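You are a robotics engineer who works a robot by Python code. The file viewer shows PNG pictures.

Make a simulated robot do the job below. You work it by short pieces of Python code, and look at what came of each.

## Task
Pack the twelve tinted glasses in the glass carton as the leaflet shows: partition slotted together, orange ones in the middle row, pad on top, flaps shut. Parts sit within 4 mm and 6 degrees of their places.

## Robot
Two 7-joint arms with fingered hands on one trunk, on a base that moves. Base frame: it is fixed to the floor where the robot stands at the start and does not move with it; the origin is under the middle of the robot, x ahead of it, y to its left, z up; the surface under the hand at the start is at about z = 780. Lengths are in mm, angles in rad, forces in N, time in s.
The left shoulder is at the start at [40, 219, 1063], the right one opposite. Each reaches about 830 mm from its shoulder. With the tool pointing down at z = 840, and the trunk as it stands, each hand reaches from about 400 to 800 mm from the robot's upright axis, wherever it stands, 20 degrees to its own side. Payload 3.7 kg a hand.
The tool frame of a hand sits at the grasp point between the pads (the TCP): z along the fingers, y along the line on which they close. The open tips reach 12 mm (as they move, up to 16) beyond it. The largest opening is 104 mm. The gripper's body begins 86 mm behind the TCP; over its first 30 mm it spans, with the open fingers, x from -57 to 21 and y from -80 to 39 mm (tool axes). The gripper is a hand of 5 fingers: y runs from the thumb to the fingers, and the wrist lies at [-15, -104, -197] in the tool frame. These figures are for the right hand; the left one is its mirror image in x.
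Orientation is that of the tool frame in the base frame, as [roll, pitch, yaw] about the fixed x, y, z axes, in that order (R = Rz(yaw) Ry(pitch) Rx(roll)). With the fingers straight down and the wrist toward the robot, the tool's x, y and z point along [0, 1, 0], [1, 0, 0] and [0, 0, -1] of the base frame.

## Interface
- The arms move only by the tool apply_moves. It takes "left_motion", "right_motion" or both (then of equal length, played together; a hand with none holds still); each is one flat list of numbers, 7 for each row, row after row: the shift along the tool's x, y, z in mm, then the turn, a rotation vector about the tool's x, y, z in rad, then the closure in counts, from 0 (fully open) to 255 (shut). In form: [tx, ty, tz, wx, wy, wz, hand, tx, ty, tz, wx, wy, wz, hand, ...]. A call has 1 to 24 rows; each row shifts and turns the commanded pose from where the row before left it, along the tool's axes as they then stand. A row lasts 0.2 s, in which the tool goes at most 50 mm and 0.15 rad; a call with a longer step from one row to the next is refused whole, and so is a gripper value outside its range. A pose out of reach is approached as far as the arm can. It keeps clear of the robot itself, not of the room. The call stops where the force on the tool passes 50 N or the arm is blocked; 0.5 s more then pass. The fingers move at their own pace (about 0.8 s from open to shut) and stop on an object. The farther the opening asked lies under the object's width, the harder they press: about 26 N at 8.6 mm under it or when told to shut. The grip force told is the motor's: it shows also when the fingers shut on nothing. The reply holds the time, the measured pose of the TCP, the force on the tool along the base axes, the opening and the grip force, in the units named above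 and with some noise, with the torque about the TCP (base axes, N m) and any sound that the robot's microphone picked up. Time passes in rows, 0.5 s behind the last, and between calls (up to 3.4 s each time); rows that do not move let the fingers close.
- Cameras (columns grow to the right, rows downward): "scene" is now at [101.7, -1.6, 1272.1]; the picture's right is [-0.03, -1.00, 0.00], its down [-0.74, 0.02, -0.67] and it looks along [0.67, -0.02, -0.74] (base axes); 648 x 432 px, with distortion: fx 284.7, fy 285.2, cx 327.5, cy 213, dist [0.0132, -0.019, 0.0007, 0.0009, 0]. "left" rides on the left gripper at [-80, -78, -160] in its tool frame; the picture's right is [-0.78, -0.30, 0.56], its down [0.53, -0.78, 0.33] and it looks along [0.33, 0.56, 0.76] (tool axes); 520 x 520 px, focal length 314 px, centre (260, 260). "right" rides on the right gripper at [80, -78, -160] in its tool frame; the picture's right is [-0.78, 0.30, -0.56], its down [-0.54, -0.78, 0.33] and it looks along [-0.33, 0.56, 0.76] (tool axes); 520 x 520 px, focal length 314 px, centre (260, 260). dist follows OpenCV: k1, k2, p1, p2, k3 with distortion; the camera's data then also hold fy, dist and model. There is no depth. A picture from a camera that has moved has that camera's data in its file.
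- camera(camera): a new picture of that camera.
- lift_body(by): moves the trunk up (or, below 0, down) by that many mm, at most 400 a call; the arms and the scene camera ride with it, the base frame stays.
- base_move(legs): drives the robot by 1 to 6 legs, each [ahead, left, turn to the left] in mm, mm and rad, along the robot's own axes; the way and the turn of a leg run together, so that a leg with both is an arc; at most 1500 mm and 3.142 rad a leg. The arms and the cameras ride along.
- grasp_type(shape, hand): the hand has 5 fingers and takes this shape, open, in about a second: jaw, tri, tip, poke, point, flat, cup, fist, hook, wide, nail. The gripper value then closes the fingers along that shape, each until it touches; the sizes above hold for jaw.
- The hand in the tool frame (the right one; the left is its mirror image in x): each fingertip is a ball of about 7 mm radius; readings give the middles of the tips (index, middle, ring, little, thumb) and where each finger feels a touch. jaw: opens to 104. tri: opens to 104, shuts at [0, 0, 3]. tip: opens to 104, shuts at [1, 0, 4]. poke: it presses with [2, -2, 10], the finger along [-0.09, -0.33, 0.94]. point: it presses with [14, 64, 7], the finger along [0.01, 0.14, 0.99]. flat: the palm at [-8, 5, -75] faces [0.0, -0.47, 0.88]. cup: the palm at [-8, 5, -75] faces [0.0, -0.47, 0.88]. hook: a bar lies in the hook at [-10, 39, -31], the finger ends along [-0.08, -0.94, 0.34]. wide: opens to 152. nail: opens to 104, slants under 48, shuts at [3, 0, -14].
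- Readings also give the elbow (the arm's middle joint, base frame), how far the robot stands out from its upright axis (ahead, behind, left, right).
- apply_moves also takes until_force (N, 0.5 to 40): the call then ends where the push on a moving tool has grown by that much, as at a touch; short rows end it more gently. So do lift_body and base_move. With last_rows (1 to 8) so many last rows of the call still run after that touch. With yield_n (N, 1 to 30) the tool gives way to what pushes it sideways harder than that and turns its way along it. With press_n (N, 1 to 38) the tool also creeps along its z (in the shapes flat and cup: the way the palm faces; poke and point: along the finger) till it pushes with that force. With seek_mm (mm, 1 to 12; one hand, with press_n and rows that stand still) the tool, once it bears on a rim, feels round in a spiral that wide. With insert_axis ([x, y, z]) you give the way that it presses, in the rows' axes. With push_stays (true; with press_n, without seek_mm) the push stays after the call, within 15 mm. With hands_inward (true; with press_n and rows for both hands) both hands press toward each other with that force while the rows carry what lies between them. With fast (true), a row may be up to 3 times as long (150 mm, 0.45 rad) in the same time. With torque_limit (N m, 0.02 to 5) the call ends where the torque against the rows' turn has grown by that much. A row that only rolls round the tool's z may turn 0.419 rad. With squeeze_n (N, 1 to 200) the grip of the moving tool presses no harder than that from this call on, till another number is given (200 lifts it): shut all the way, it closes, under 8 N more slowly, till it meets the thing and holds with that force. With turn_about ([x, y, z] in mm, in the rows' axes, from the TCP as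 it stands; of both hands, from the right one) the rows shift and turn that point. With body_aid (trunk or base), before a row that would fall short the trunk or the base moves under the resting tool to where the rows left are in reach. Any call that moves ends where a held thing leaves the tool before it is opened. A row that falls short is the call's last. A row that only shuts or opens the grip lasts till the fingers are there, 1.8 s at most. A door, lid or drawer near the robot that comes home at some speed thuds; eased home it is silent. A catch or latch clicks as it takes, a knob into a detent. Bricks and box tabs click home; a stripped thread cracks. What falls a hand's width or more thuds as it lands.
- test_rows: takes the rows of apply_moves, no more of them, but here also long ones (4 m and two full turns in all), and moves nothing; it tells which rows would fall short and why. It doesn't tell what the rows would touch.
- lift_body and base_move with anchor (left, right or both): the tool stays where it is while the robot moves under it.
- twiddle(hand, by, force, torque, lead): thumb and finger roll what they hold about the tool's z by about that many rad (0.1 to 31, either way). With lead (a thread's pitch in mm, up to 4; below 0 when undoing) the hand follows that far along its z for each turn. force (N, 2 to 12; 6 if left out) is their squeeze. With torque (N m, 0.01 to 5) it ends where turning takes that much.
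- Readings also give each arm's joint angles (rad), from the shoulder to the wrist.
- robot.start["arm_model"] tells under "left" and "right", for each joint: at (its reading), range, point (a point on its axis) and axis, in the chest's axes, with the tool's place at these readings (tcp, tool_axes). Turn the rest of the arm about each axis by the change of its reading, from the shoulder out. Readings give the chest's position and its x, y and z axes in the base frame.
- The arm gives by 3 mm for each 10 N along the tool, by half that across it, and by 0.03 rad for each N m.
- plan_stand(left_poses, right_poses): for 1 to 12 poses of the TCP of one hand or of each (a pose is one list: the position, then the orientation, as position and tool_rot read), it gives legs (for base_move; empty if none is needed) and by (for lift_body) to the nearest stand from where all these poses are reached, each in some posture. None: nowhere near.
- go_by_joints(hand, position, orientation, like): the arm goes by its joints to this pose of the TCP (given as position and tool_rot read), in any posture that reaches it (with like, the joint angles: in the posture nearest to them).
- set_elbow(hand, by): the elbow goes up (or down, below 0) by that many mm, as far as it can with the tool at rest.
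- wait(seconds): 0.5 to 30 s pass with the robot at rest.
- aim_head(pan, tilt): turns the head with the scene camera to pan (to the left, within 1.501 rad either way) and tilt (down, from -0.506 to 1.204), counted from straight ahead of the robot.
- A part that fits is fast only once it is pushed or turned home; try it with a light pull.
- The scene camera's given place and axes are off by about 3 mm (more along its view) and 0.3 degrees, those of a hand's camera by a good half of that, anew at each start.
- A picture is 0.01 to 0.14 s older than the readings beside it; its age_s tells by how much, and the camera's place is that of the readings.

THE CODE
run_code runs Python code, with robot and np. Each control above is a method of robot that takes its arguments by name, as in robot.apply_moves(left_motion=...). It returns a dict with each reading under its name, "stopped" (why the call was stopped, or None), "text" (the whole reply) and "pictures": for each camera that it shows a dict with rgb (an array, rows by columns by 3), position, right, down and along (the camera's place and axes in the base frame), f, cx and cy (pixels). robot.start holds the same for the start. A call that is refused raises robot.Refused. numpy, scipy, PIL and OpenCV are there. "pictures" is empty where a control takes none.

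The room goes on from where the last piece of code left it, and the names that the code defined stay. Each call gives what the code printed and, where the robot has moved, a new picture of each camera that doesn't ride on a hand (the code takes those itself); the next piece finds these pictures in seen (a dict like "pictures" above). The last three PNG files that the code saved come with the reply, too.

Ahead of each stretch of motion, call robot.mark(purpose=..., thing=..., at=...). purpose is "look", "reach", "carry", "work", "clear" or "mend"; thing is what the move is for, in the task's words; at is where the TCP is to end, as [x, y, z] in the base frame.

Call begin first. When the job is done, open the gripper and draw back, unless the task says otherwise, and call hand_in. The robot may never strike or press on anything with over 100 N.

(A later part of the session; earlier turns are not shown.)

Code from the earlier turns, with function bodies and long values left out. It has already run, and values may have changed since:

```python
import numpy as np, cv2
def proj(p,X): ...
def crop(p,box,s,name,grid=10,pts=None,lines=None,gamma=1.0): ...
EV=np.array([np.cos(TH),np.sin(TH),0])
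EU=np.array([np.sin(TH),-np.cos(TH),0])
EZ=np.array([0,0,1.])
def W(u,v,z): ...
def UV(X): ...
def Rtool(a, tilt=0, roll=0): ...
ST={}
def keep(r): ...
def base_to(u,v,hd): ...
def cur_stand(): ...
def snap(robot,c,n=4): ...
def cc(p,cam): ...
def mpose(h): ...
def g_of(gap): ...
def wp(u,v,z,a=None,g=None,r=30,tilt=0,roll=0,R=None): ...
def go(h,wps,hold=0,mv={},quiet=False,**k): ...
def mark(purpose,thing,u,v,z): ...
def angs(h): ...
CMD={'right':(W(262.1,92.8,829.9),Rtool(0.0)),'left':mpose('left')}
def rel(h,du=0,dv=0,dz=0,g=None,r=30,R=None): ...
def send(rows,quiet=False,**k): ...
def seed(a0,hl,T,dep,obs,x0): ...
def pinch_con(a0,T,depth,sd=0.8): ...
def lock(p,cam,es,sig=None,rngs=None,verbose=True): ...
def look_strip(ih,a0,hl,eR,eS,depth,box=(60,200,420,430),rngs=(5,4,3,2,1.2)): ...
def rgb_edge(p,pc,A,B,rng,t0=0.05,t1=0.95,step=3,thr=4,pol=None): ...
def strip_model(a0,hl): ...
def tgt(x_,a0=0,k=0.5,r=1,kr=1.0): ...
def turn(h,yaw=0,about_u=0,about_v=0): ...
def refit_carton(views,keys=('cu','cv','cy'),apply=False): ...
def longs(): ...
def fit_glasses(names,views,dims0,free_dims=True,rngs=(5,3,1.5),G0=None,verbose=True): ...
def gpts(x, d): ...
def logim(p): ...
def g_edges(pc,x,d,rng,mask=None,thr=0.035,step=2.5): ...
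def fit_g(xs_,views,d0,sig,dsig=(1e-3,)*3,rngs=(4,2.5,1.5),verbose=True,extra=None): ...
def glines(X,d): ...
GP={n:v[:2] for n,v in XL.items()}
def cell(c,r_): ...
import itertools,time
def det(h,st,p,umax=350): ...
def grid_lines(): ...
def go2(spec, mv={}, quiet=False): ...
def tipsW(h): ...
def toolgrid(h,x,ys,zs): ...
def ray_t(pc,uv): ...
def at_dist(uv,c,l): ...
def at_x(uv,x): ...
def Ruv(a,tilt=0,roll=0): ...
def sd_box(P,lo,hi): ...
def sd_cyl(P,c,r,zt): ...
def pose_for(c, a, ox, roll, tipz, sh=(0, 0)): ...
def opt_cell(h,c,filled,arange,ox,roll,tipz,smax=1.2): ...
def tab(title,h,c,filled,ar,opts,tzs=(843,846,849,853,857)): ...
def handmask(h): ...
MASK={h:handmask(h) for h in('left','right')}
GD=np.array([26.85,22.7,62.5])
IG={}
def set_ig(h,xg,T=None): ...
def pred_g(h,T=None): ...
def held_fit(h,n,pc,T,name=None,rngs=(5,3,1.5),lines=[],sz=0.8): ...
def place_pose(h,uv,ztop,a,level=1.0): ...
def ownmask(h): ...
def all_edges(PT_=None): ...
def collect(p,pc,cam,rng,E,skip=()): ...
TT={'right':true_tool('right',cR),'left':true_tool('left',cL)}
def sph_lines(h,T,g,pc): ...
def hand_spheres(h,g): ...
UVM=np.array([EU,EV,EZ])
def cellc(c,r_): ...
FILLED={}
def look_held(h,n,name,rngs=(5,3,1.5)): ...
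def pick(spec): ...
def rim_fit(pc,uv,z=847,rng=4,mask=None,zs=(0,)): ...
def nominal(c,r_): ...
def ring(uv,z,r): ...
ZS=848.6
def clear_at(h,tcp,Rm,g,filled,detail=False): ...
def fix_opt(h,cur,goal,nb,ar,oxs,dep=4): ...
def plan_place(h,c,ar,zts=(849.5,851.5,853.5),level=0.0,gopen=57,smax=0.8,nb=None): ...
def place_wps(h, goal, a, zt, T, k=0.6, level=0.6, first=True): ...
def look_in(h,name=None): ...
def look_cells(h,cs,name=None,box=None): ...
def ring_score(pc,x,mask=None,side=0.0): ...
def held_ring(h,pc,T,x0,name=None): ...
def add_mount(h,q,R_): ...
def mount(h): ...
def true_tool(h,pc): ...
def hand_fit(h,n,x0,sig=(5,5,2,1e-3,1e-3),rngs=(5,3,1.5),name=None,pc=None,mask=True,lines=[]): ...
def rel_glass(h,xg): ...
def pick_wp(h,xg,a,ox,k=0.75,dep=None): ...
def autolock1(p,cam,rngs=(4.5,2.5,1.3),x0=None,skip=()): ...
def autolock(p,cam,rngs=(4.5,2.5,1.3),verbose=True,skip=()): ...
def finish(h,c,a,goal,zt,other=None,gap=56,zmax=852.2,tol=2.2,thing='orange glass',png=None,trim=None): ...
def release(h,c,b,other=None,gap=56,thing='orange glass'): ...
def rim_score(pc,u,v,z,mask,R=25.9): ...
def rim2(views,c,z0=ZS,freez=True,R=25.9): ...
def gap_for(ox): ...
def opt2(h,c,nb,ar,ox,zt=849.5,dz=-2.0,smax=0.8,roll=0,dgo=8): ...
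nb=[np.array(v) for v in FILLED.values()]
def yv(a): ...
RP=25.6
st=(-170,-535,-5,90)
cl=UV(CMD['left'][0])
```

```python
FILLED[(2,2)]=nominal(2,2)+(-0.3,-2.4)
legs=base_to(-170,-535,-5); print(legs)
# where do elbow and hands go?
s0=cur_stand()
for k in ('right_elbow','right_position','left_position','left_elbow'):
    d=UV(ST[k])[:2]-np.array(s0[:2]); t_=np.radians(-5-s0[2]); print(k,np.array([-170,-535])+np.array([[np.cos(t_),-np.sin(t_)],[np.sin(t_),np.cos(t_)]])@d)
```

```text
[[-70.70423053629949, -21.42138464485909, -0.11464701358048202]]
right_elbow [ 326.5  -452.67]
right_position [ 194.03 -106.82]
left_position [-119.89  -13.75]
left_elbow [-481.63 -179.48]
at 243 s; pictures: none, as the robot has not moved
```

```python
mark('reach','blue glass',194,-107,905)
r=keep(robot.base_move(legs=legs)); print(r['stopped'])
for h in CMD: CMD[h]=mpose(h)
print(cur_stand(),{h:(UV(CMD[h][0]),angs(h)) for h in CMD}, UV(ST['right_elbow']))
aR=55; aL=-45
tR=GP['B6']+RP*yv(aR)+(2.5,1.5); tL=GP['B1']+RP*yv(aL)+(1.5,2)
mark('reach','blue glass',tR[0],tR[1],876)
G24=g_of(24)
sp={'right':([wp(0,-120,905,a=48,r=60,g=G24),wp(tR[0]+40,tR[1],895,r=25),wp(*tR,876,a=aR)],dict(vmax=38,wmax=0.08,acc=9),2),
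    'left':([wp(tL[0]+40,tL[1]-15,897,r=25,g=G24),wp(*tL,876,a=aL)],dict(vmax=36,wmax=0.08,acc=10))}
r=go2(sp)
xr,pr=hand_fit('right','B6',np.r_[GP['B6'],843,0,0],sig=(5,5,1,1e-3,1e-3),mask=False)
xl,pl=hand_fit('left','B1',np.r_[GP['B1'],843,0,0],sig=(5,5,1,1e-3,1e-3),mask=False)
crop(pr,(100,240,340,480),4.5,'b.png',lines=glines({'a':xr},GD),gamma=0.7,grid=20)
crop(pl,(180,240,420,480),4.5,'a.png',lines=glines({'a':xl},GD),gamma=0.7,grid=20)
```

```text
None
(np.float64(-167.59765912836858), np.float64(-534.0304061143814), np.float64(-5.077520411576899), np.float64(91.80000000000018)) {'right': (array([ 194.36, -104.56,  905.1 ]), array([38.48, -0.03,  0.06])), 'left': (array([-121.01,  -12.7 ,  905.4 ]), array([-44.54,   0.26,  -0.11]))} [ 327.2  -448.68 1008.6 ]
rows 18
stopped:  | t 249.5
  right uv [-246.38 -127.1   875.8 ] err [ 0.51  1.46 -0.2 ] mrad [-3.7  -1.79 -3.34] F [0.43 0.51 0.3 ] gap 21.9 ff 0.1 elb [  91. -280.  942.]
  left uv [-330.76   91.13  876.2 ] err [-2.01  0.09  0.2 ] mrad [ 4.66 -1.83 -0.02] F [0.17 0.27 0.3 ] gap 24.5 ff 0.1 elb [-572. -224. 1100.]
 B6:-0.0/0.2(92)
right B6 [-225.14 -144.6   842.9    -0.      0.  ] in tool [  1.38 -27.13  32.1 ] cam-tool minus read [-0.19 -0.61 -0.89]
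 B1:-0.0/0.2(90)
left B1 [-346.42   70.16  842.     -0.      0.  ] in tool [ -3.46 -25.21  32.91] cam-tool minus read [-0.35 -0.83 -1.17]
at 250 s; pictures: scene, b.png, a.png
```

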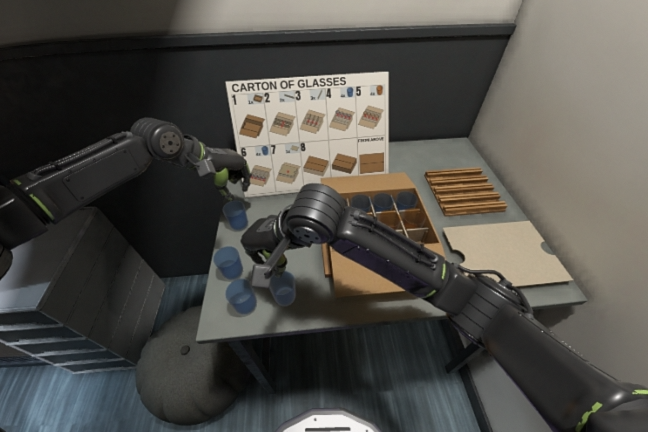

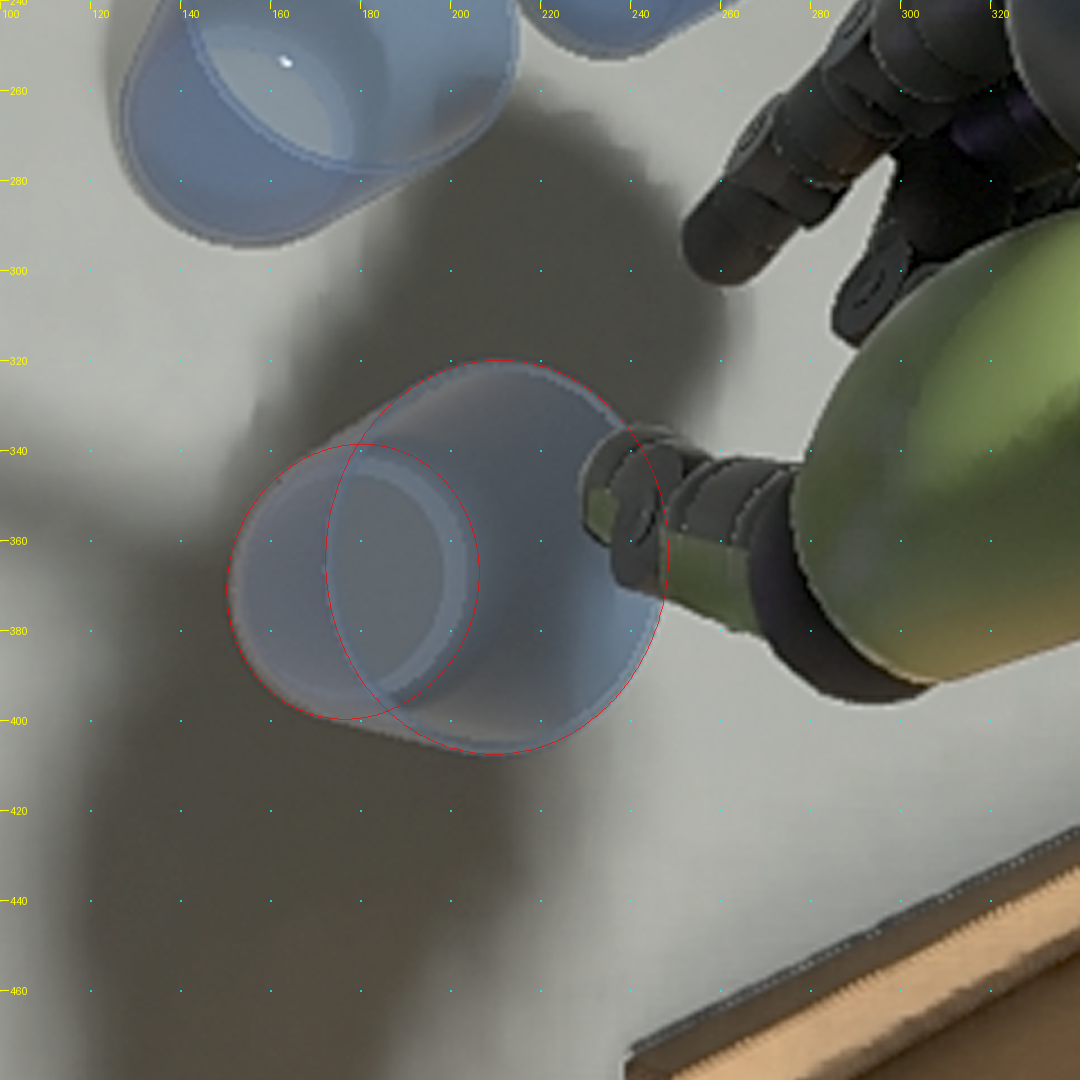

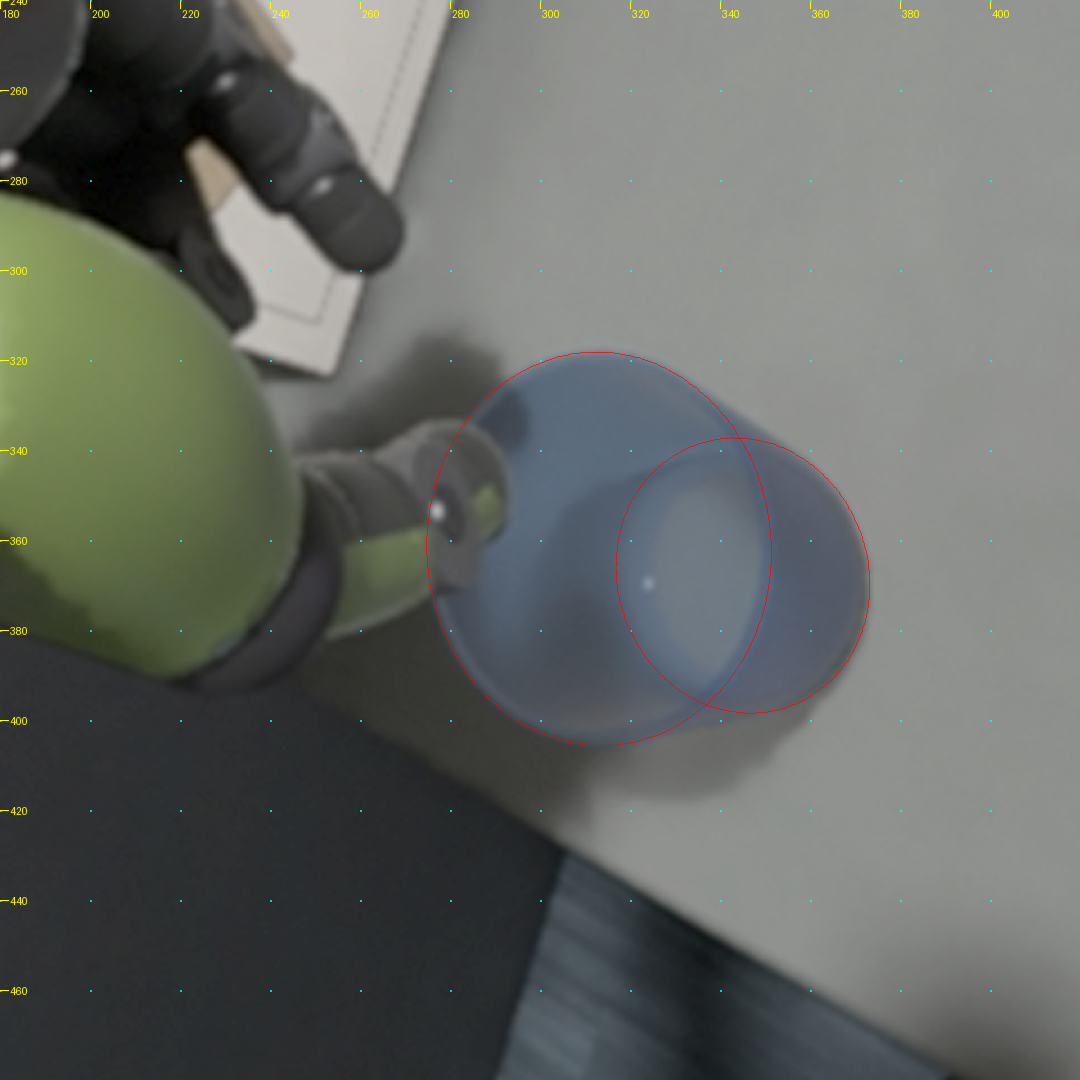

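```python
print(ST['right_fingertips'],ST['left_fingertips'])
def rim_wp(h,xg,a,k=0.9,dep=5.8,ztop=None):
    R0=Rtool(a); sx=0.5 if h=='right' else -0.5
    t=W(xg[0],xg[1],(ztop or xg[2])-dep+3.5)+(RP+0.7)*R0[:,1]-sx*R0[:,0]
    return t+k*(CMD[h][0]-TT[h][0]),R0,t
t=rim_wp('right',xr,aR)
mark('reach','blue glass',*UV(t[2]))
r=go('right',[dict(p=t[0]+16*EZ,R=t[1],r=8),dict(p=t[0],R=t[1])],mv=dict(until_force=3),vmax=14,acc=8)
MASK0=dict(MASK)
def own_mask(h):
    # thumb and index of the nearly shut hand
    import cv2
    m=np.zeros((520,520),np.uint8)
    P=np.array([(232,318),(236,292),(250,280),(268,252),(300,200),(520,200),(520,420),(330,400),(300,400),(272,390),(258,374),(236,362),(228,345)])
    if h=='left': P=np.c_[520-P[:,0],P[:,1]]
    cv2.fillPoly(m,[P.astype(np.int32)],1); return m
RMASK={h:own_mask(h) for h in ('left','right')}
def rim_look(h,n,x0,sig=(5,5,0.7,1e-3,1e-3),png=None,pc=None,rngs=(4,2.5,1.5)):
    if pc is None: q=snap(robot,h,3); add_mount(h,q,mpose(h)[1]); pc=cc(q,h[0].upper())
    X,_=fit_g({n:np.array(x0,float)},[(pc,[n],RMASK[h])],GD,list(sig),rngs=rngs); T=TT[h]=true_tool(h,pc); x=X[n]; set_ig(h,x,T)
    if png: crop(pc,(130,250,330,450) if h=='right' else (190,250,390,450),5,png,lines=glines(X,GD),gamma=0.7,grid=20)
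    print(h,n,'top',x[:3],'tilt',x[3:],'bottom',x[:2]+np.radians(x[3:])*63,'in tool',IG[h][0],np.degrees(IG[h][1][:2])); return x,pc
xr,pr=rim_look('right','B6',xr,png='b.png')
```

```text
[[0.5, 20.0, 4.2], [-8.2, -4.1, -47.3], [-24.5, -7.5, -55.0], [-35.6, -7.4, -61.8], [-0.1, -20.0, 3.4]] [[-1.5, 19.2, 4.4], [9.2, -4.4, -47.2], [24.9, -7.9, -55.1], [37.5, -7.3, -60.9], [0.6, -19.5, 3.0]]
stopped:  | t 251.3
  right uv [-248.13 -131.41  840.9 ] err [-1.44 -1.54 -0.68] mrad [-3.7  -1.79 -1.34] F [-1.07  0.26 -0.5 ] gap 21.9 ff 0.1 elb [  95. -291.  929.]
 B6:-0.1/0.3(73)
right B6 top [-226.1  -144.52  843.58] tilt [-0.  0.] bottom [-226.1  -144.52] in tool [ -0.64 -27.13  -2.79] [-0.09  0.21]
at 251 s; pictures: scene, b.png
```

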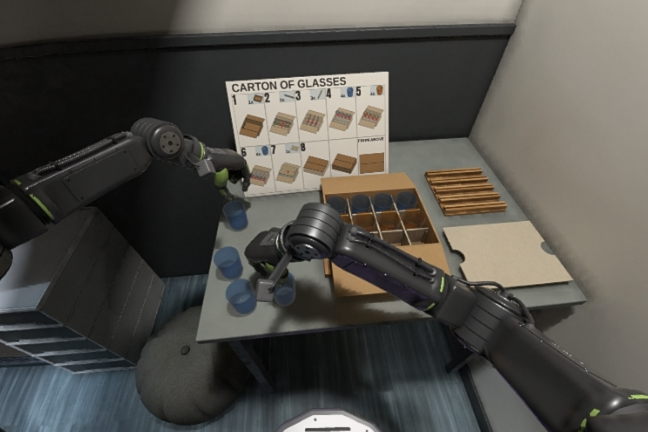

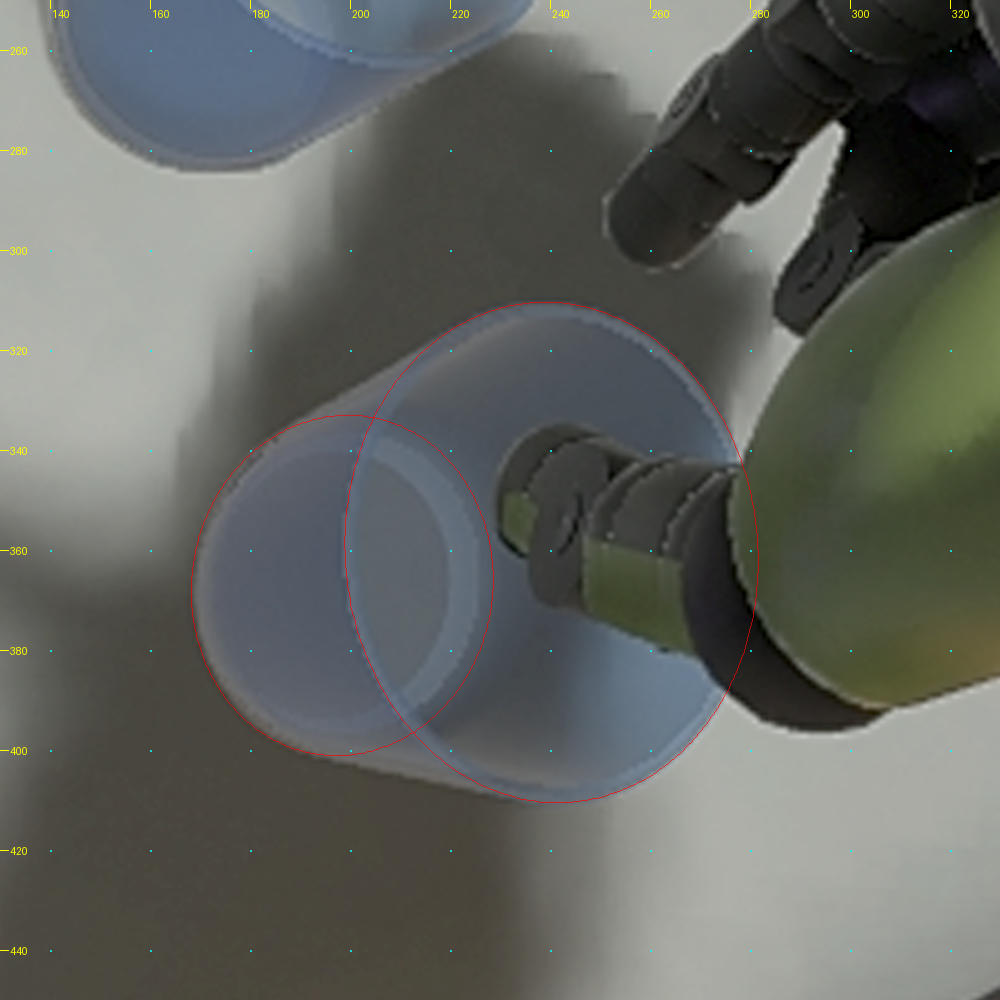

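```python
mark('work','blue glass',*UV(CMD['right'][0]))
r=send({'right':[0,0,0,0,0,0,255.]},squeeze_n=14)
print(ST['right_fingertips'])
x,pr=rim_look('right','B6',xr,sig=(4,4,1.5,6,6),png='b.png')
```

```text
stopped:  | t 252.6
  right uv [-247.99 -131.23  840.9 ] err [-1.3  -1.37 -0.68] mrad [-3.7  -1.79 -3.34] F [ 0.27 -0.17  0.6 ] gap 1.0 ff 13.8 elb [  95. -291.  929.]
  >> left_mean force: [0.19, 0.29, -0.04] | right_mean force: [-0.1, -0.04, 0.2] | right_touch: [[1.3, 1.1, 2.5], -, -, -, [1.1, -1.7, 3.5]]
[[0.8, 6.0, 4.6], [-7.7, -3.9, -49.5], [-25.3, -6.6, -58.4], [-35.9, -8.0, -63.8], [-0.3, -6.9, 2.2]]
 B6:-0.0/0.2(51)
right B6 top [-224.42 -137.21  843.86] tilt [-3.73 -5.82] bottom [-228.51 -143.61] in tool [ -7.39 -24.22  -3.06] [ 6.78 -0.11]
at 253 s; pictures: scene, b.png
```

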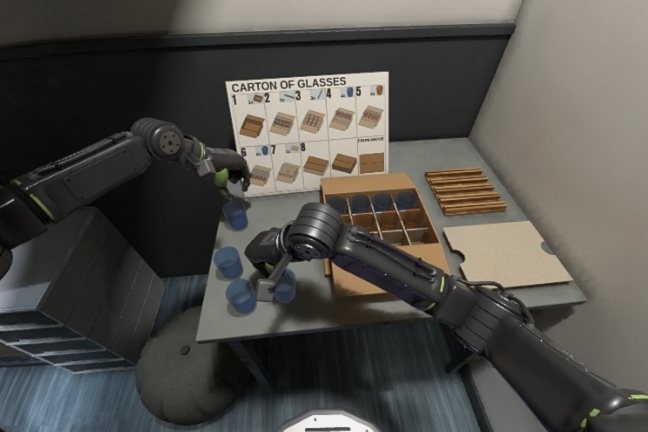

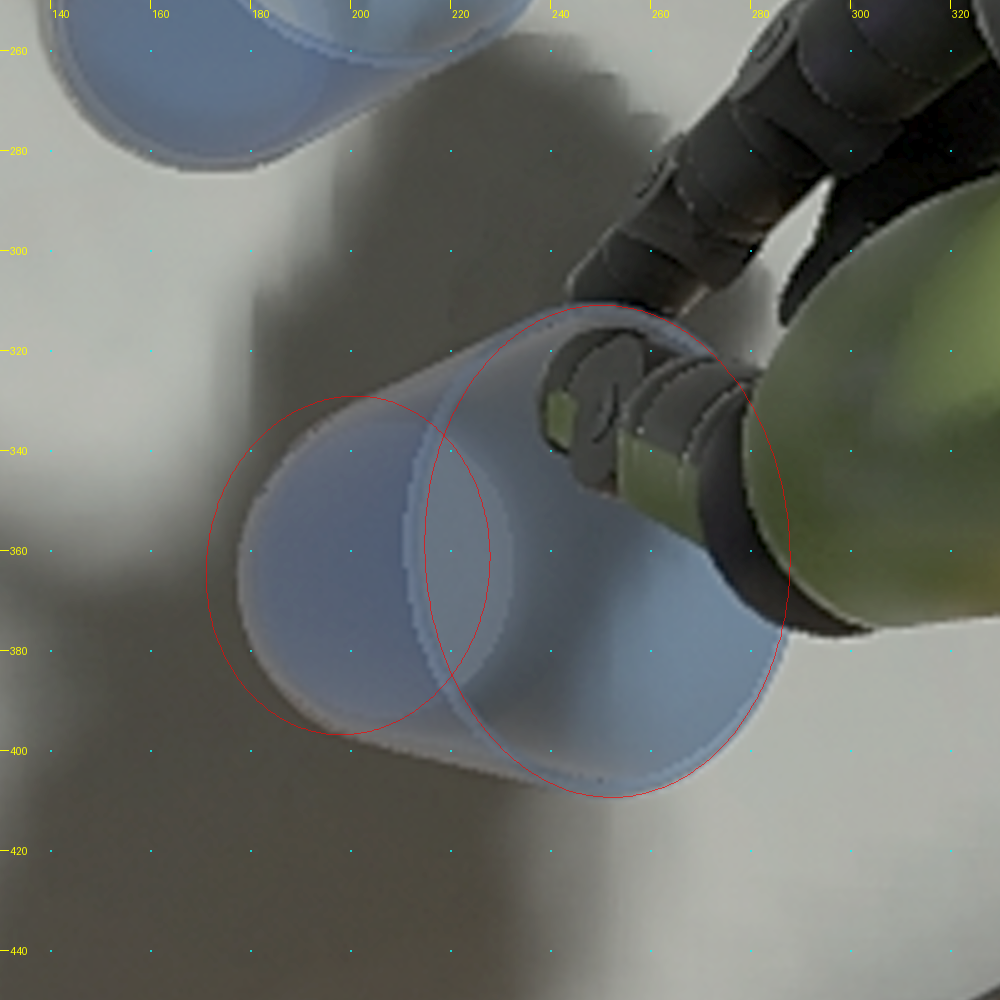

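```python
def g_score(pc,x,mask):
    e=g_edges(pc,x,GD,1.5,mask)
    if len(e)<6: return 0
    a,b,s,xy,N,w=[np.array([q[k] for q in e]) for k in range(6)]; P=gpts(x,GD)
    d=((proj(pc,P[a]+s[:,None]*(P[b]-P[a]))-xy)*N).sum(1); return float((w*np.exp(-(d/0.5)**2)).sum())
def x_from(T,c,ax):
    # glass state from its top centre and axis in the tool
    p=UV(T[0]+T[1]@np.array(c,float)); a=UVM@T[1]@np.array([np.radians(ax[0]),np.radians(ax[1]),1.]); return np.r_[p,np.degrees(a[:2]/-a[2])]
def rim_multi(h,n,pc,T,cs,axs,sig=(4,4,1.0,6,6),png=None,rngs=(3,1.5)):
    B=[]
    for c in cs:
        for ax in axs:
            x0=x_from(T,c,ax); X,_=fit_g({n:x0},[(pc,[n],RMASK[h])],GD,list(sig),rngs=rngs,verbose=False); B.append((g_score(pc,X[n],RMASK[h]),X[n]))
    s,x=max(B,key=lambda a:a[0]); set_ig(h,x,T)
    if png: crop(pc,(130,250,330,450) if h=='right' else (190,250,390,450),5,png,lines=glines({n:x},GD),gamma=0.7,grid=20)
    print(h,n,'scores',sorted([int(b[0]) for b in B])[::-1][:6],'top',x[:3],'tilt',x[3:],'bottom',x[:2]+np.radians(x[3:])*63,'in tool',IG[h][0],np.degrees(IG[h][1][:2])); return x
x=rim_multi('right','B6',pr,TT['right'],[(-3,-25.5,-2.8),(-6,-25,-2.8)],[(0,0),(0,3),(0,-3),(-3,0)],png='b.png')
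```

```text
right B6 scores [55, 55, 55, 51, 45, 40] top [-224.91 -138.63  844.34] tilt [-1.43  0.41] bottom [-226.49 -138.18] in tool [ -5.94 -24.63  -3.53] [0.42 1.61]
at 253 s; pictures: b.png
```

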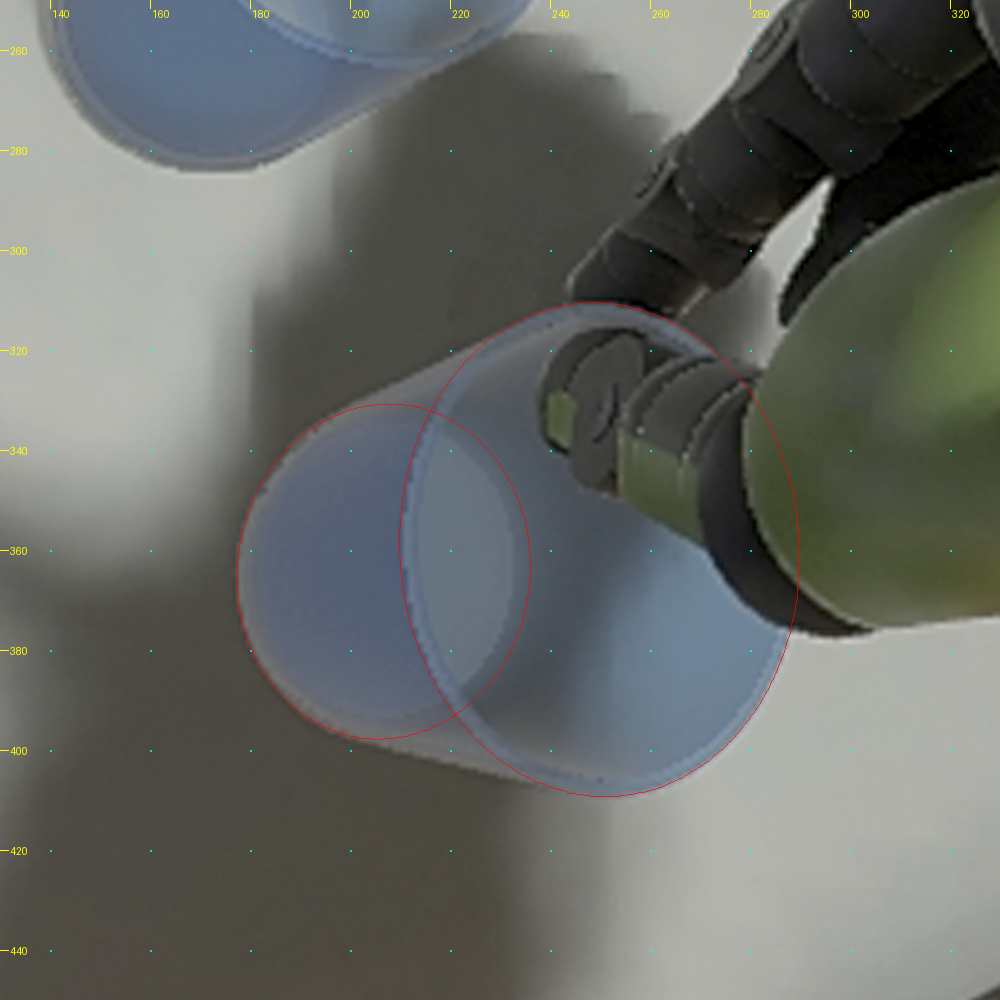

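```python
mark('carry','blue glass',*(UV(CMD['right'][0])+(0,0,6)))
r=go('right',[rel('right',dz=6)],vmax=4,acc=3)
def rim_now(h,n,png=None,lockit=False,wide=False):
    q=snap(robot,h,3)
    pc=autolock(q,h[0].upper(),verbose=False) if lockit else cc(q,h[0].upper())
    T=TT[h]=true_tool(h,pc); c,ax=IG[h][0],np.degrees(IG[h][1][:2]/IG[h][1][2])
    if lockit: print(h,'true',UV(T[0]),'cmd',UV(CMD[h][0]))
    cs=[c]+([c+(2.5,0,0),c-(2.5,0,0)] if wide else []); axs=[ax,ax+(0,3),ax+(0,-2)]+([ax+(0,6),ax+(3,0),ax+(-3,0)] if wide else [])
    return rim_multi(h,n,pc,T,cs,axs,png=png),pc
x,pr=rim_now('right','B6','b.png',wide=True)
```

```text
stopped:  | t 253.7
  right uv [-246.72 -129.79  846.6 ] err [-0.02  0.07 -0.98] mrad [-3.7  -1.79 -3.34] F [-0.63 -0.47 -0.9 ] gap 1.1 ff 13.4 elb [  93. -291.  931.]
  >> right_touch: [[0.4, 1.3, 3.1], -, -, -, [0.6, -0.8, 2.7]]
right B6 scores [57, 57, 57, 57, 56, 56] top [-224.03 -140.35  849.44] tilt [-1.84  0.5 ] bottom [-226.06 -139.8 ] in tool [ -5.91 -24.6   -3.71] [0.53 1.99]
at 254 s; pictures: scene, b.png
```

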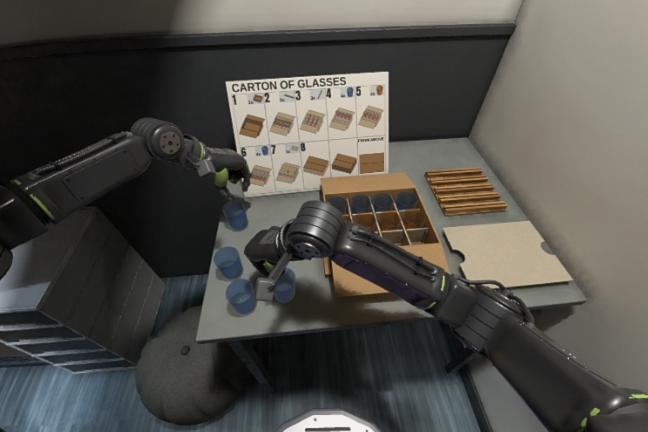

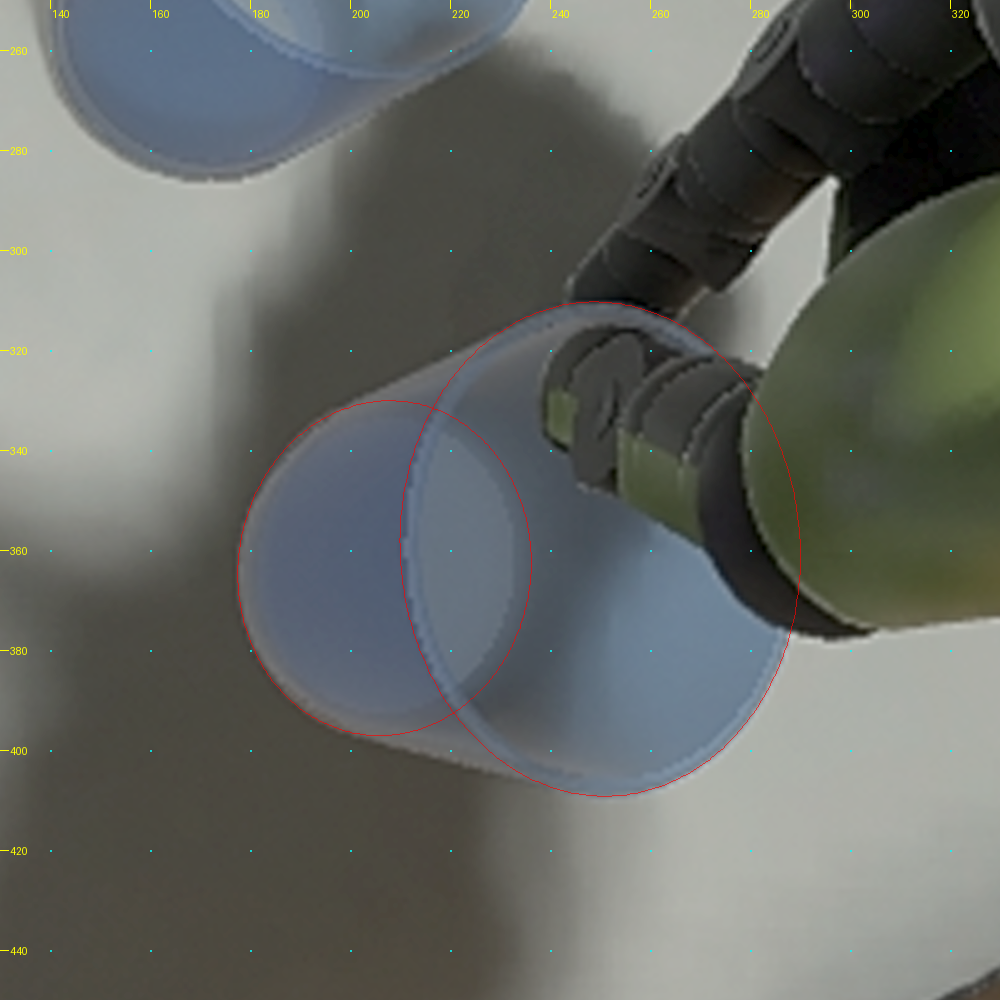

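```python
o=plan_place('right',(4,3),range(28,64,3),zts=(849.5,851),level=0.8,gopen=12,smax=0.5)
aR=o[851][1]; print(aR, det('right',cur_stand(),(60,-45,848,aR)))
p1,R1=place_pose('right',nominal(4,3)+(2,2),926,aR,0.8)
mark('carry','blue glass',*UV(p1))
r=go('right',[rel('right',dz=84,r=30),dict(p=p1+8*EZ-50*EU-12*EV,r=25),dict(p=p1,R=R1)],vmax=30,wmax=0.08,acc=7)
x,pr=rim_now('right','B6','b.png',lockit=True)
```

```text
right (4, 3) 849.5 0.6 34 (0, 0) {'wall': [43.4, 17.5], 'part': [1.2, 8.9], 'nb': [1.3, 15.0]} {'wall': [46.5, 15.3], 'part': [-0.9, 11.7], 'nb': [-0.6, 18.7]}
right (4, 3) 851 2.1 34 (0, -0.5) {'wall': [42.9, 17.9], 'part': [2.4, 9.6], 'nb': [2.7, 15.5]} {'wall': [46.5, 15.3], 'part': [0.7, 12.3], 'nb': [0.8, 19.2]}
34 0.72j4
stopped:  | t 258.2
  right uv [ 69.02 -43.62 921.2 ] err [ 0.81  0.74 -0.37] mrad [-0.33 -1.02  2.06] F [-0.02 -0.1  -0.5 ] gap 0.8 ff 6.1 elb [ 268. -346.  991.]
  >> right_touch: [[4.5, 1.5, 3.7], -, -, -, [4.1, -1.8, 2.9]]
lock R [-3.5 -0.1 -2.7] [-1.3  3.2 -0.6] 19 scores [118, 119, 86, 102, 88, 101]
right true [ 65.92 -47.04 920.9 ] cmd [ 68.22 -44.36 921.57]
right B6 scores [59, 58, 58] top [ 85.66 -60.95 925.25] tilt [-2.43 -3.31] bottom [ 82.98 -64.58] in tool [ -8.61 -22.68  -3.62] [4.57 0.19]
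at 258 s; pictures: scene, b.png
```

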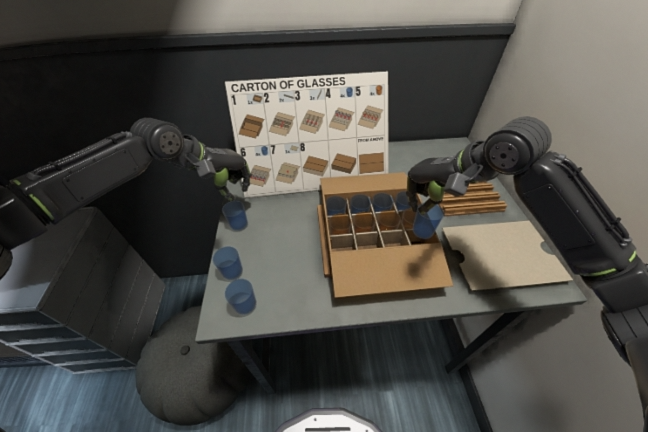

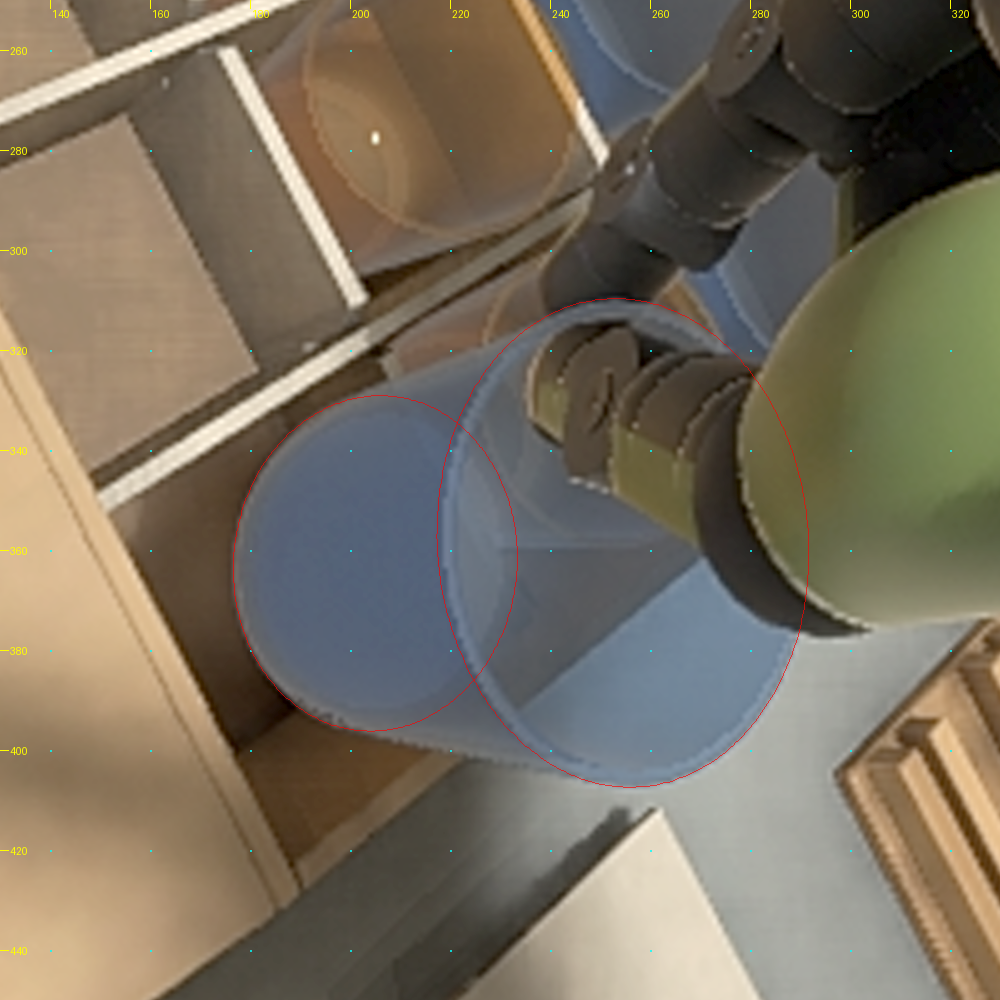

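```python
print(ST['right_fingertips'],ST['right_touch'])
hs0=hand_spheres
DX={'left':0.,'right':0.}
def hand_spheres(h,g):
    S=hs0(h,g).copy(); w=np.clip((S[...,2]+46)/50,0,1); S[...,0]+=DX[h]*w; return S
DX['right']=(ST['right_fingertips'][0][0]+ST['right_fingertips'][4][0])/2-0.35; print(DX)
o=plan_place('right',(4,3),range(16,64,3),zts=(849.5,851,852.5),level=0.9,gopen=12,smax=0.5)
```

```text
[[5.6, 4.8, 4.0], [-8.3, -2.0, -58.6], [-25.0, -3.9, -66.1], [-36.4, -5.0, -70.4], [0.6, -5.5, 2.0]] [[4.5, 1.5, 3.7], None, None, None, [4.1, -1.8, 2.9]]
{'left': 0.0, 'right': 2.7499999999999996}
right (4, 3) 849.5 0.8 28 (0.5, 0) {'wall': [41.7, 13.7], 'part': [0.9, 6.9], 'nb': [2.4, 17.9]} {'wall': [46.6, 11.3], 'part': [-0.4, 9.2], 'nb': [0.6, 22.0]}
right (4, 3) 851 2.3 25 (0, -0.5) {'wall': [42.5, 14.5], 'part': [2.5, 7.6], 'nb': [3.9, 17.6]} {'wall': [45.8, 11.9], 'part': [0.9, 9.6], 'nb': [2.1, 21.9]}
right (4, 3) 852.5 3.7 25 (0, 0) {'wall': [43.0, 15.8], 'part': [3.7, 8.5], 'nb': [4.7, 17.1]} {'wall': [45.8, 12.9], 'part': [2.2, 10.4], 'nb': [2.9, 21.4]}
at 258 s; pictures: none, as the robot has not moved
```

```python
aR=25; goal=nominal(4,3)+(0.3,0.5)
w=place_wps('right',goal,aR,862,TT['right'],k=0.9,level=0.9)
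xl,pl=hand_fit('left','B1',xl,sig=(5,5,0.7,1e-3,1e-3),mask=False)
t=rim_wp('left',xl,aL,dep=5.3,ztop=(xl[2]+843)/2)
mark('carry','blue glass',*UV(w[-1]['p']))
r=go2({'right':(w,dict(vmax=5,acc=3,vend=3,wmax=0.05)),'left':([dict(p=t[0]+16*EZ,R=t[1],r=8),dict(p=t[0],R=t[1])],dict(vmax=5,acc=3,vend=2,wmax=0.03))},mv=dict(until_force=2.5))
print(ST['right_fingertips'])
x,pr=rim_now('right','B6','b.png',lockit=True); print(goal)
xl,pl=rim_look('left','B1',xl,png='a.png')
```

```text
B1:-0.1/0.3(91)
left B1 [-347.54   69.77  842.57   -0.      0.  ] in tool [ -2.64 -25.7   33.7 ] cam-tool minus read [-1.47  1.53 -0.83]
rows 15
stopped:  | t 261.5
  right uv [ 71.35 -42.94 858.6 ] err [0.96 0.33 0.29] mrad [-0.81  0.9   1.02] F [0.4  1.24 0.3 ] gap 0.0 ff 11.7 elb [ 265. -375.  962.]
  left uv [-327.03   90.85  840.2 ] err [ 0.06  0.87 -0.45] mrad [ 4.66 -1.83 -0.02] F [-0.83  0.82 -0.1 ] gap 24.5 ff 0.1 elb [-564. -223. 1083.]
  >> right_touch: [[1.4, 2.3, 3.7], -, -, -, [2.1, -1.2, 2.6]]
[[1.0, 6.0, 4.0], [-8.3, -2.0, -58.6], [-25.0, -3.9, -66.1], [-36.4, -5.0, -70.4], [1.2, -6.2, 3.1]]
lock R [-3.2 -1.1 -2.4] [-0.8  0.7 -1.1] 17 scores [64, 107, 54, 69, 74, 95]
right true [ 69.75 -45.31 857.37] cmd [ 70.39 -43.27 858.31]
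right B6 scores [34, 27, 23] top [ 84.13 -65.18 862.19] tilt [ 1.39 -0.73] bottom [ 85.66 -65.98] in tool [ -4.9  -24.12  -4.43] [ 2.95 -1.07]
[ 85.08 -62.87]
 B1:-0.1/0.2(77)
left B1 top [-347.5    69.55  843.14] tilt [-0. -0.] bottom [-347.5    69.55] in tool [ -1.56 -28.9   -2.35] [-0.06 -0.12]
at 261 s; pictures: scene, b.png, a.png
```

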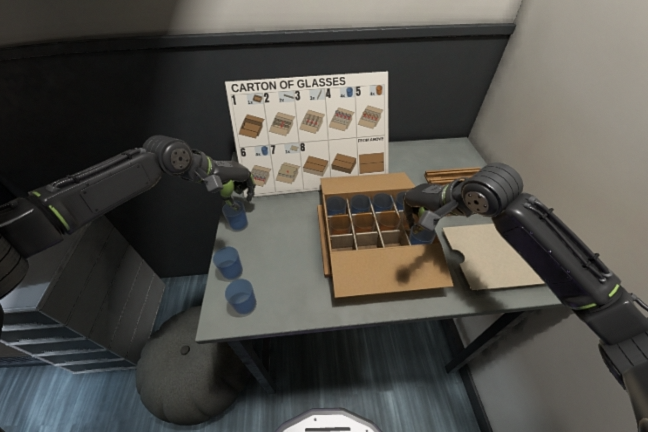

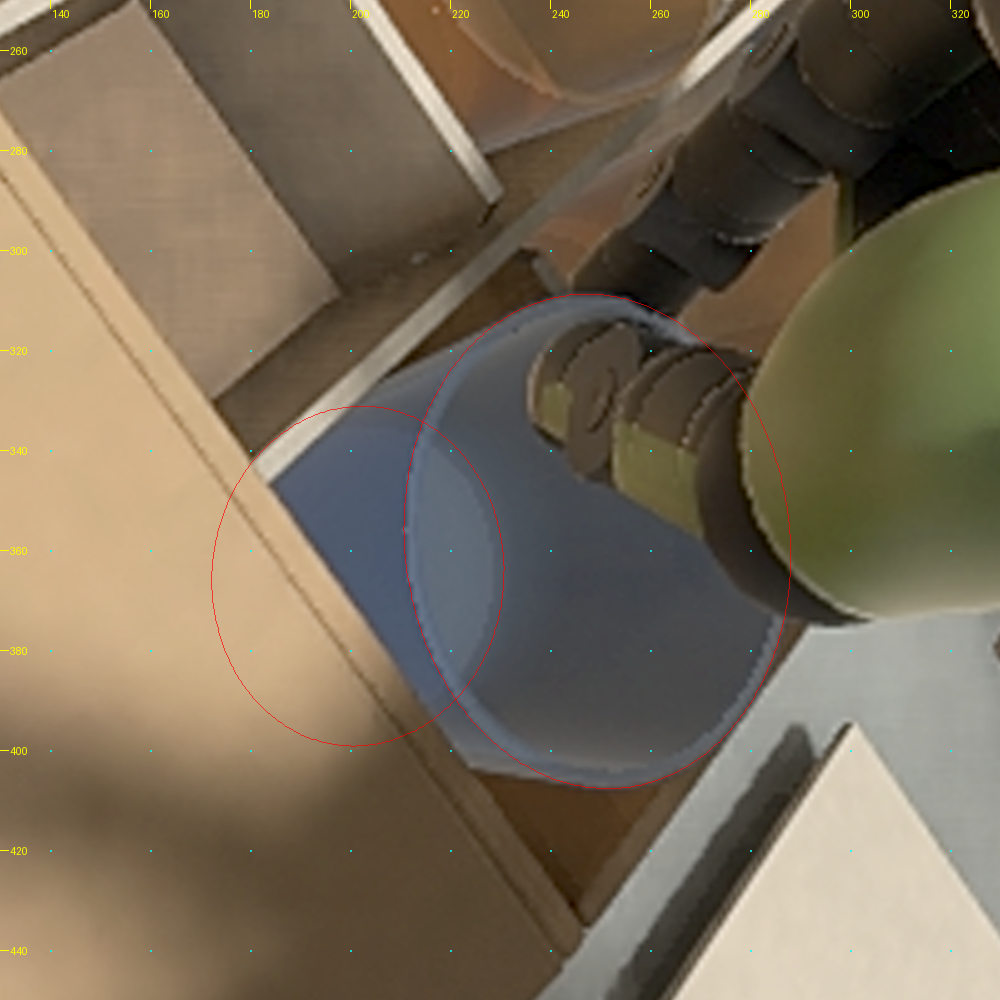

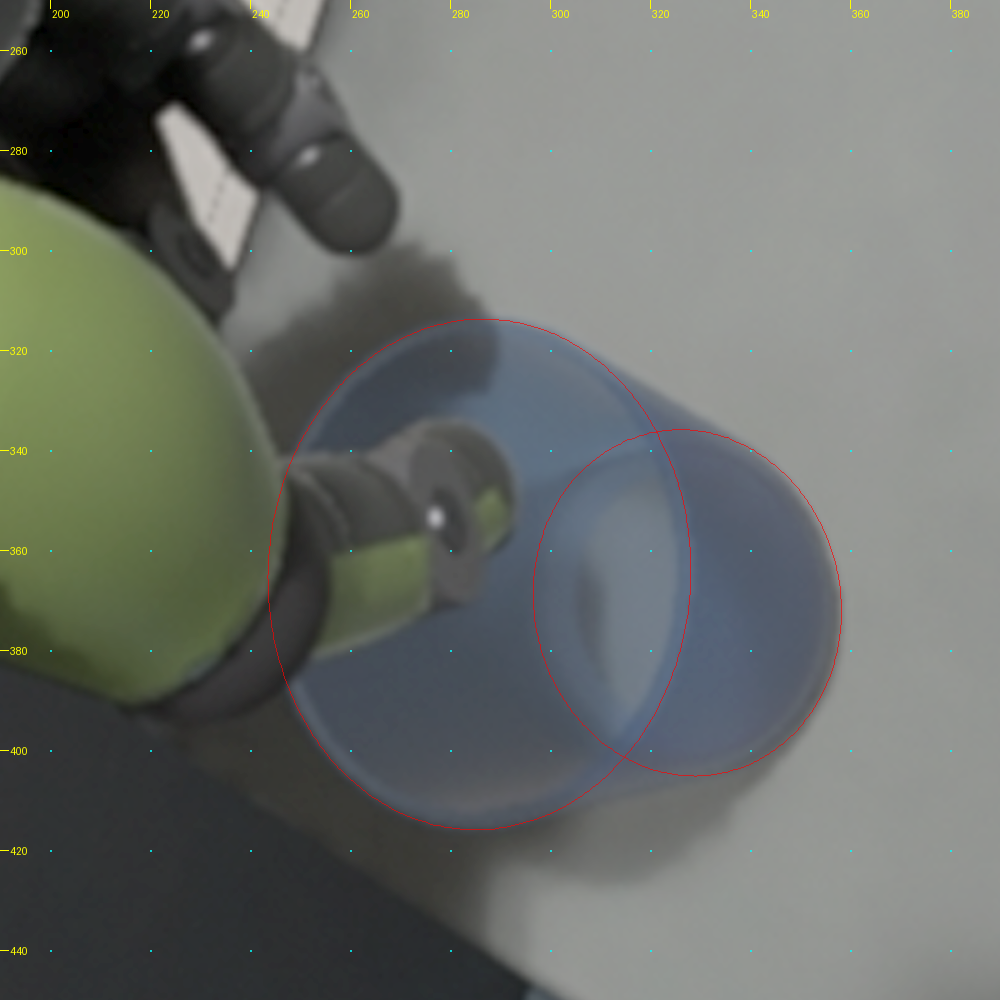

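```python
DX['right']=0.7
IG['right']=(np.array([-4.9,-24.1,-4.2]),np.array([np.radians(2.3),np.radians(0.7),1.]))
print(pred_g('right',TT['right']),angs('right'))
o=plan_place('right',(4,3),range(22,64,3),zts=(849.5,851,852.5),level=1.0,gopen=12,smax=0.5)
```

```text
[ 84.14 -65.16 861.96   1.23   1.15] [25.    0.21 -3.78]
right (4, 3) 849.5 0.7 37 (0.5, 0) {'wall': [41.8, 16.7], 'part': [1.4, 9.1], 'nb': [1.9, 15.1]} {'wall': [46.6, 14.3], 'part': [-0.7, 12.4], 'nb': [-0.1, 19.1]}
right (4, 3) 851 2.1 37 (0.5, 0) {'wall': [41.8, 17.5], 'part': [2.5, 9.7], 'nb': [3.1, 15.1]} {'wall': [46.6, 15.0], 'part': [0.7, 13.0], 'nb': [1.1, 19.1]}
right (4, 3) 852.5 3.5 37 (0.5, 0) {'wall': [41.8, 18.3], 'part': [3.7, 10.5], 'nb': [4.3, 15.1]} {'wall': [46.6, 15.4], 'part': [2.1, 13.7], 'nb': [2.3, 19.1]}
at 261 s; pictures: none, as the robot has not moved
```

```python
aR=35; goal=nominal(4,3)+(0.4,0.3)
w=place_wps('right',goal,aR,850.8,TT['right'],k=1,level=1.0,first=False)
mark('carry','blue glass',*UV(w[-1]['p']))
pL=CMD['left'][0]+CMD['left'][1]@np.array([-1.0,-2.7,0])
r=go2({'right':(w,dict(vmax=3,acc=2,vend=1.5,wmax=0.04)),'left':([dict(p=pL,r=1)],dict(vmax=1,acc=1))},mv=dict(until_force=2.5))
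print(ST['right_fingertips'])
def rim_top(h,png=None,c=None):
    pc=autolock(snap(robot,h,3),h[0].upper(),verbose=False); T=TT[h]=true_tool(h,pc); x=pred_g(h,T)
    b=rim_fit(pc,x[:2],z=x[2],rng=4,mask=RMASK[h])[0]; print(h,'true',UV(T[0]),'cmd',UV(CMD[h][0]),'pred',x,'rim',np.round(b,2),'' if c is None else np.array(b[1:3])-nominal(*c))
    if b[0]>0.25:
        bot=x[:2]+np.radians(x[3:])*63; x[:2]=b[1:3]; x[3:]=np.degrees((bot-x[:2])/63)*0.5+x[3:]*0.5; set_ig(h,x,T)
    if png: crop(pc,(130,250,330,450) if h=='right' else (190,250,390,450),5,png,lines=glines({'a':x},GD),gamma=0.7,grid=20)
    return x,pc
x,pr=rim_top('right','b.png',(4,3))
```

```text
rows 8
stopped:  | t 263.6
  right uv [ 69.66 -44.39 846.7 ] err [ 1.5  -0.34 -0.36] mrad [-2.38 -3.87 -3.63] F [-0.14 -0.17  0.2 ] gap 0.0 ff 14.1 elb [ 269. -374.  962.]
  left uv [-327.85   88.27  840.6 ] err [ 0.44  0.9  -0.05] mrad [ 4.66 -1.83 -0.02] F [0.09 0.39 0.7 ] gap 24.5 ff 0.1 elb [-566. -226. 1078.]
  >> right_touch: [[0.1, 2.0, 2.7], -, -, -, [1.3, -1.2, 2.8]]
[[1.0, 6.0, 4.0], [-8.3, -2.0, -58.6], [-25.0, -3.9, -66.1], [-36.4, -5.0, -70.4], [-0.1, -6.0, 3.5]]
lock R [-2.1 -0.9 -1.3] [ 0.1  1.6 -1.6] 18 scores [106, 105, 69, 65, 81, 87]
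right true [ 66.96 -45.69 844.97] cmd [ 68.16 -44.05 847.06] pred [ 84.49 -62.79 849.74   0.16  -0.09] rim [  0.86  85.99 -60.79 849.74] [1.21 2.58]
at 264 s; pictures: scene, b.png
```

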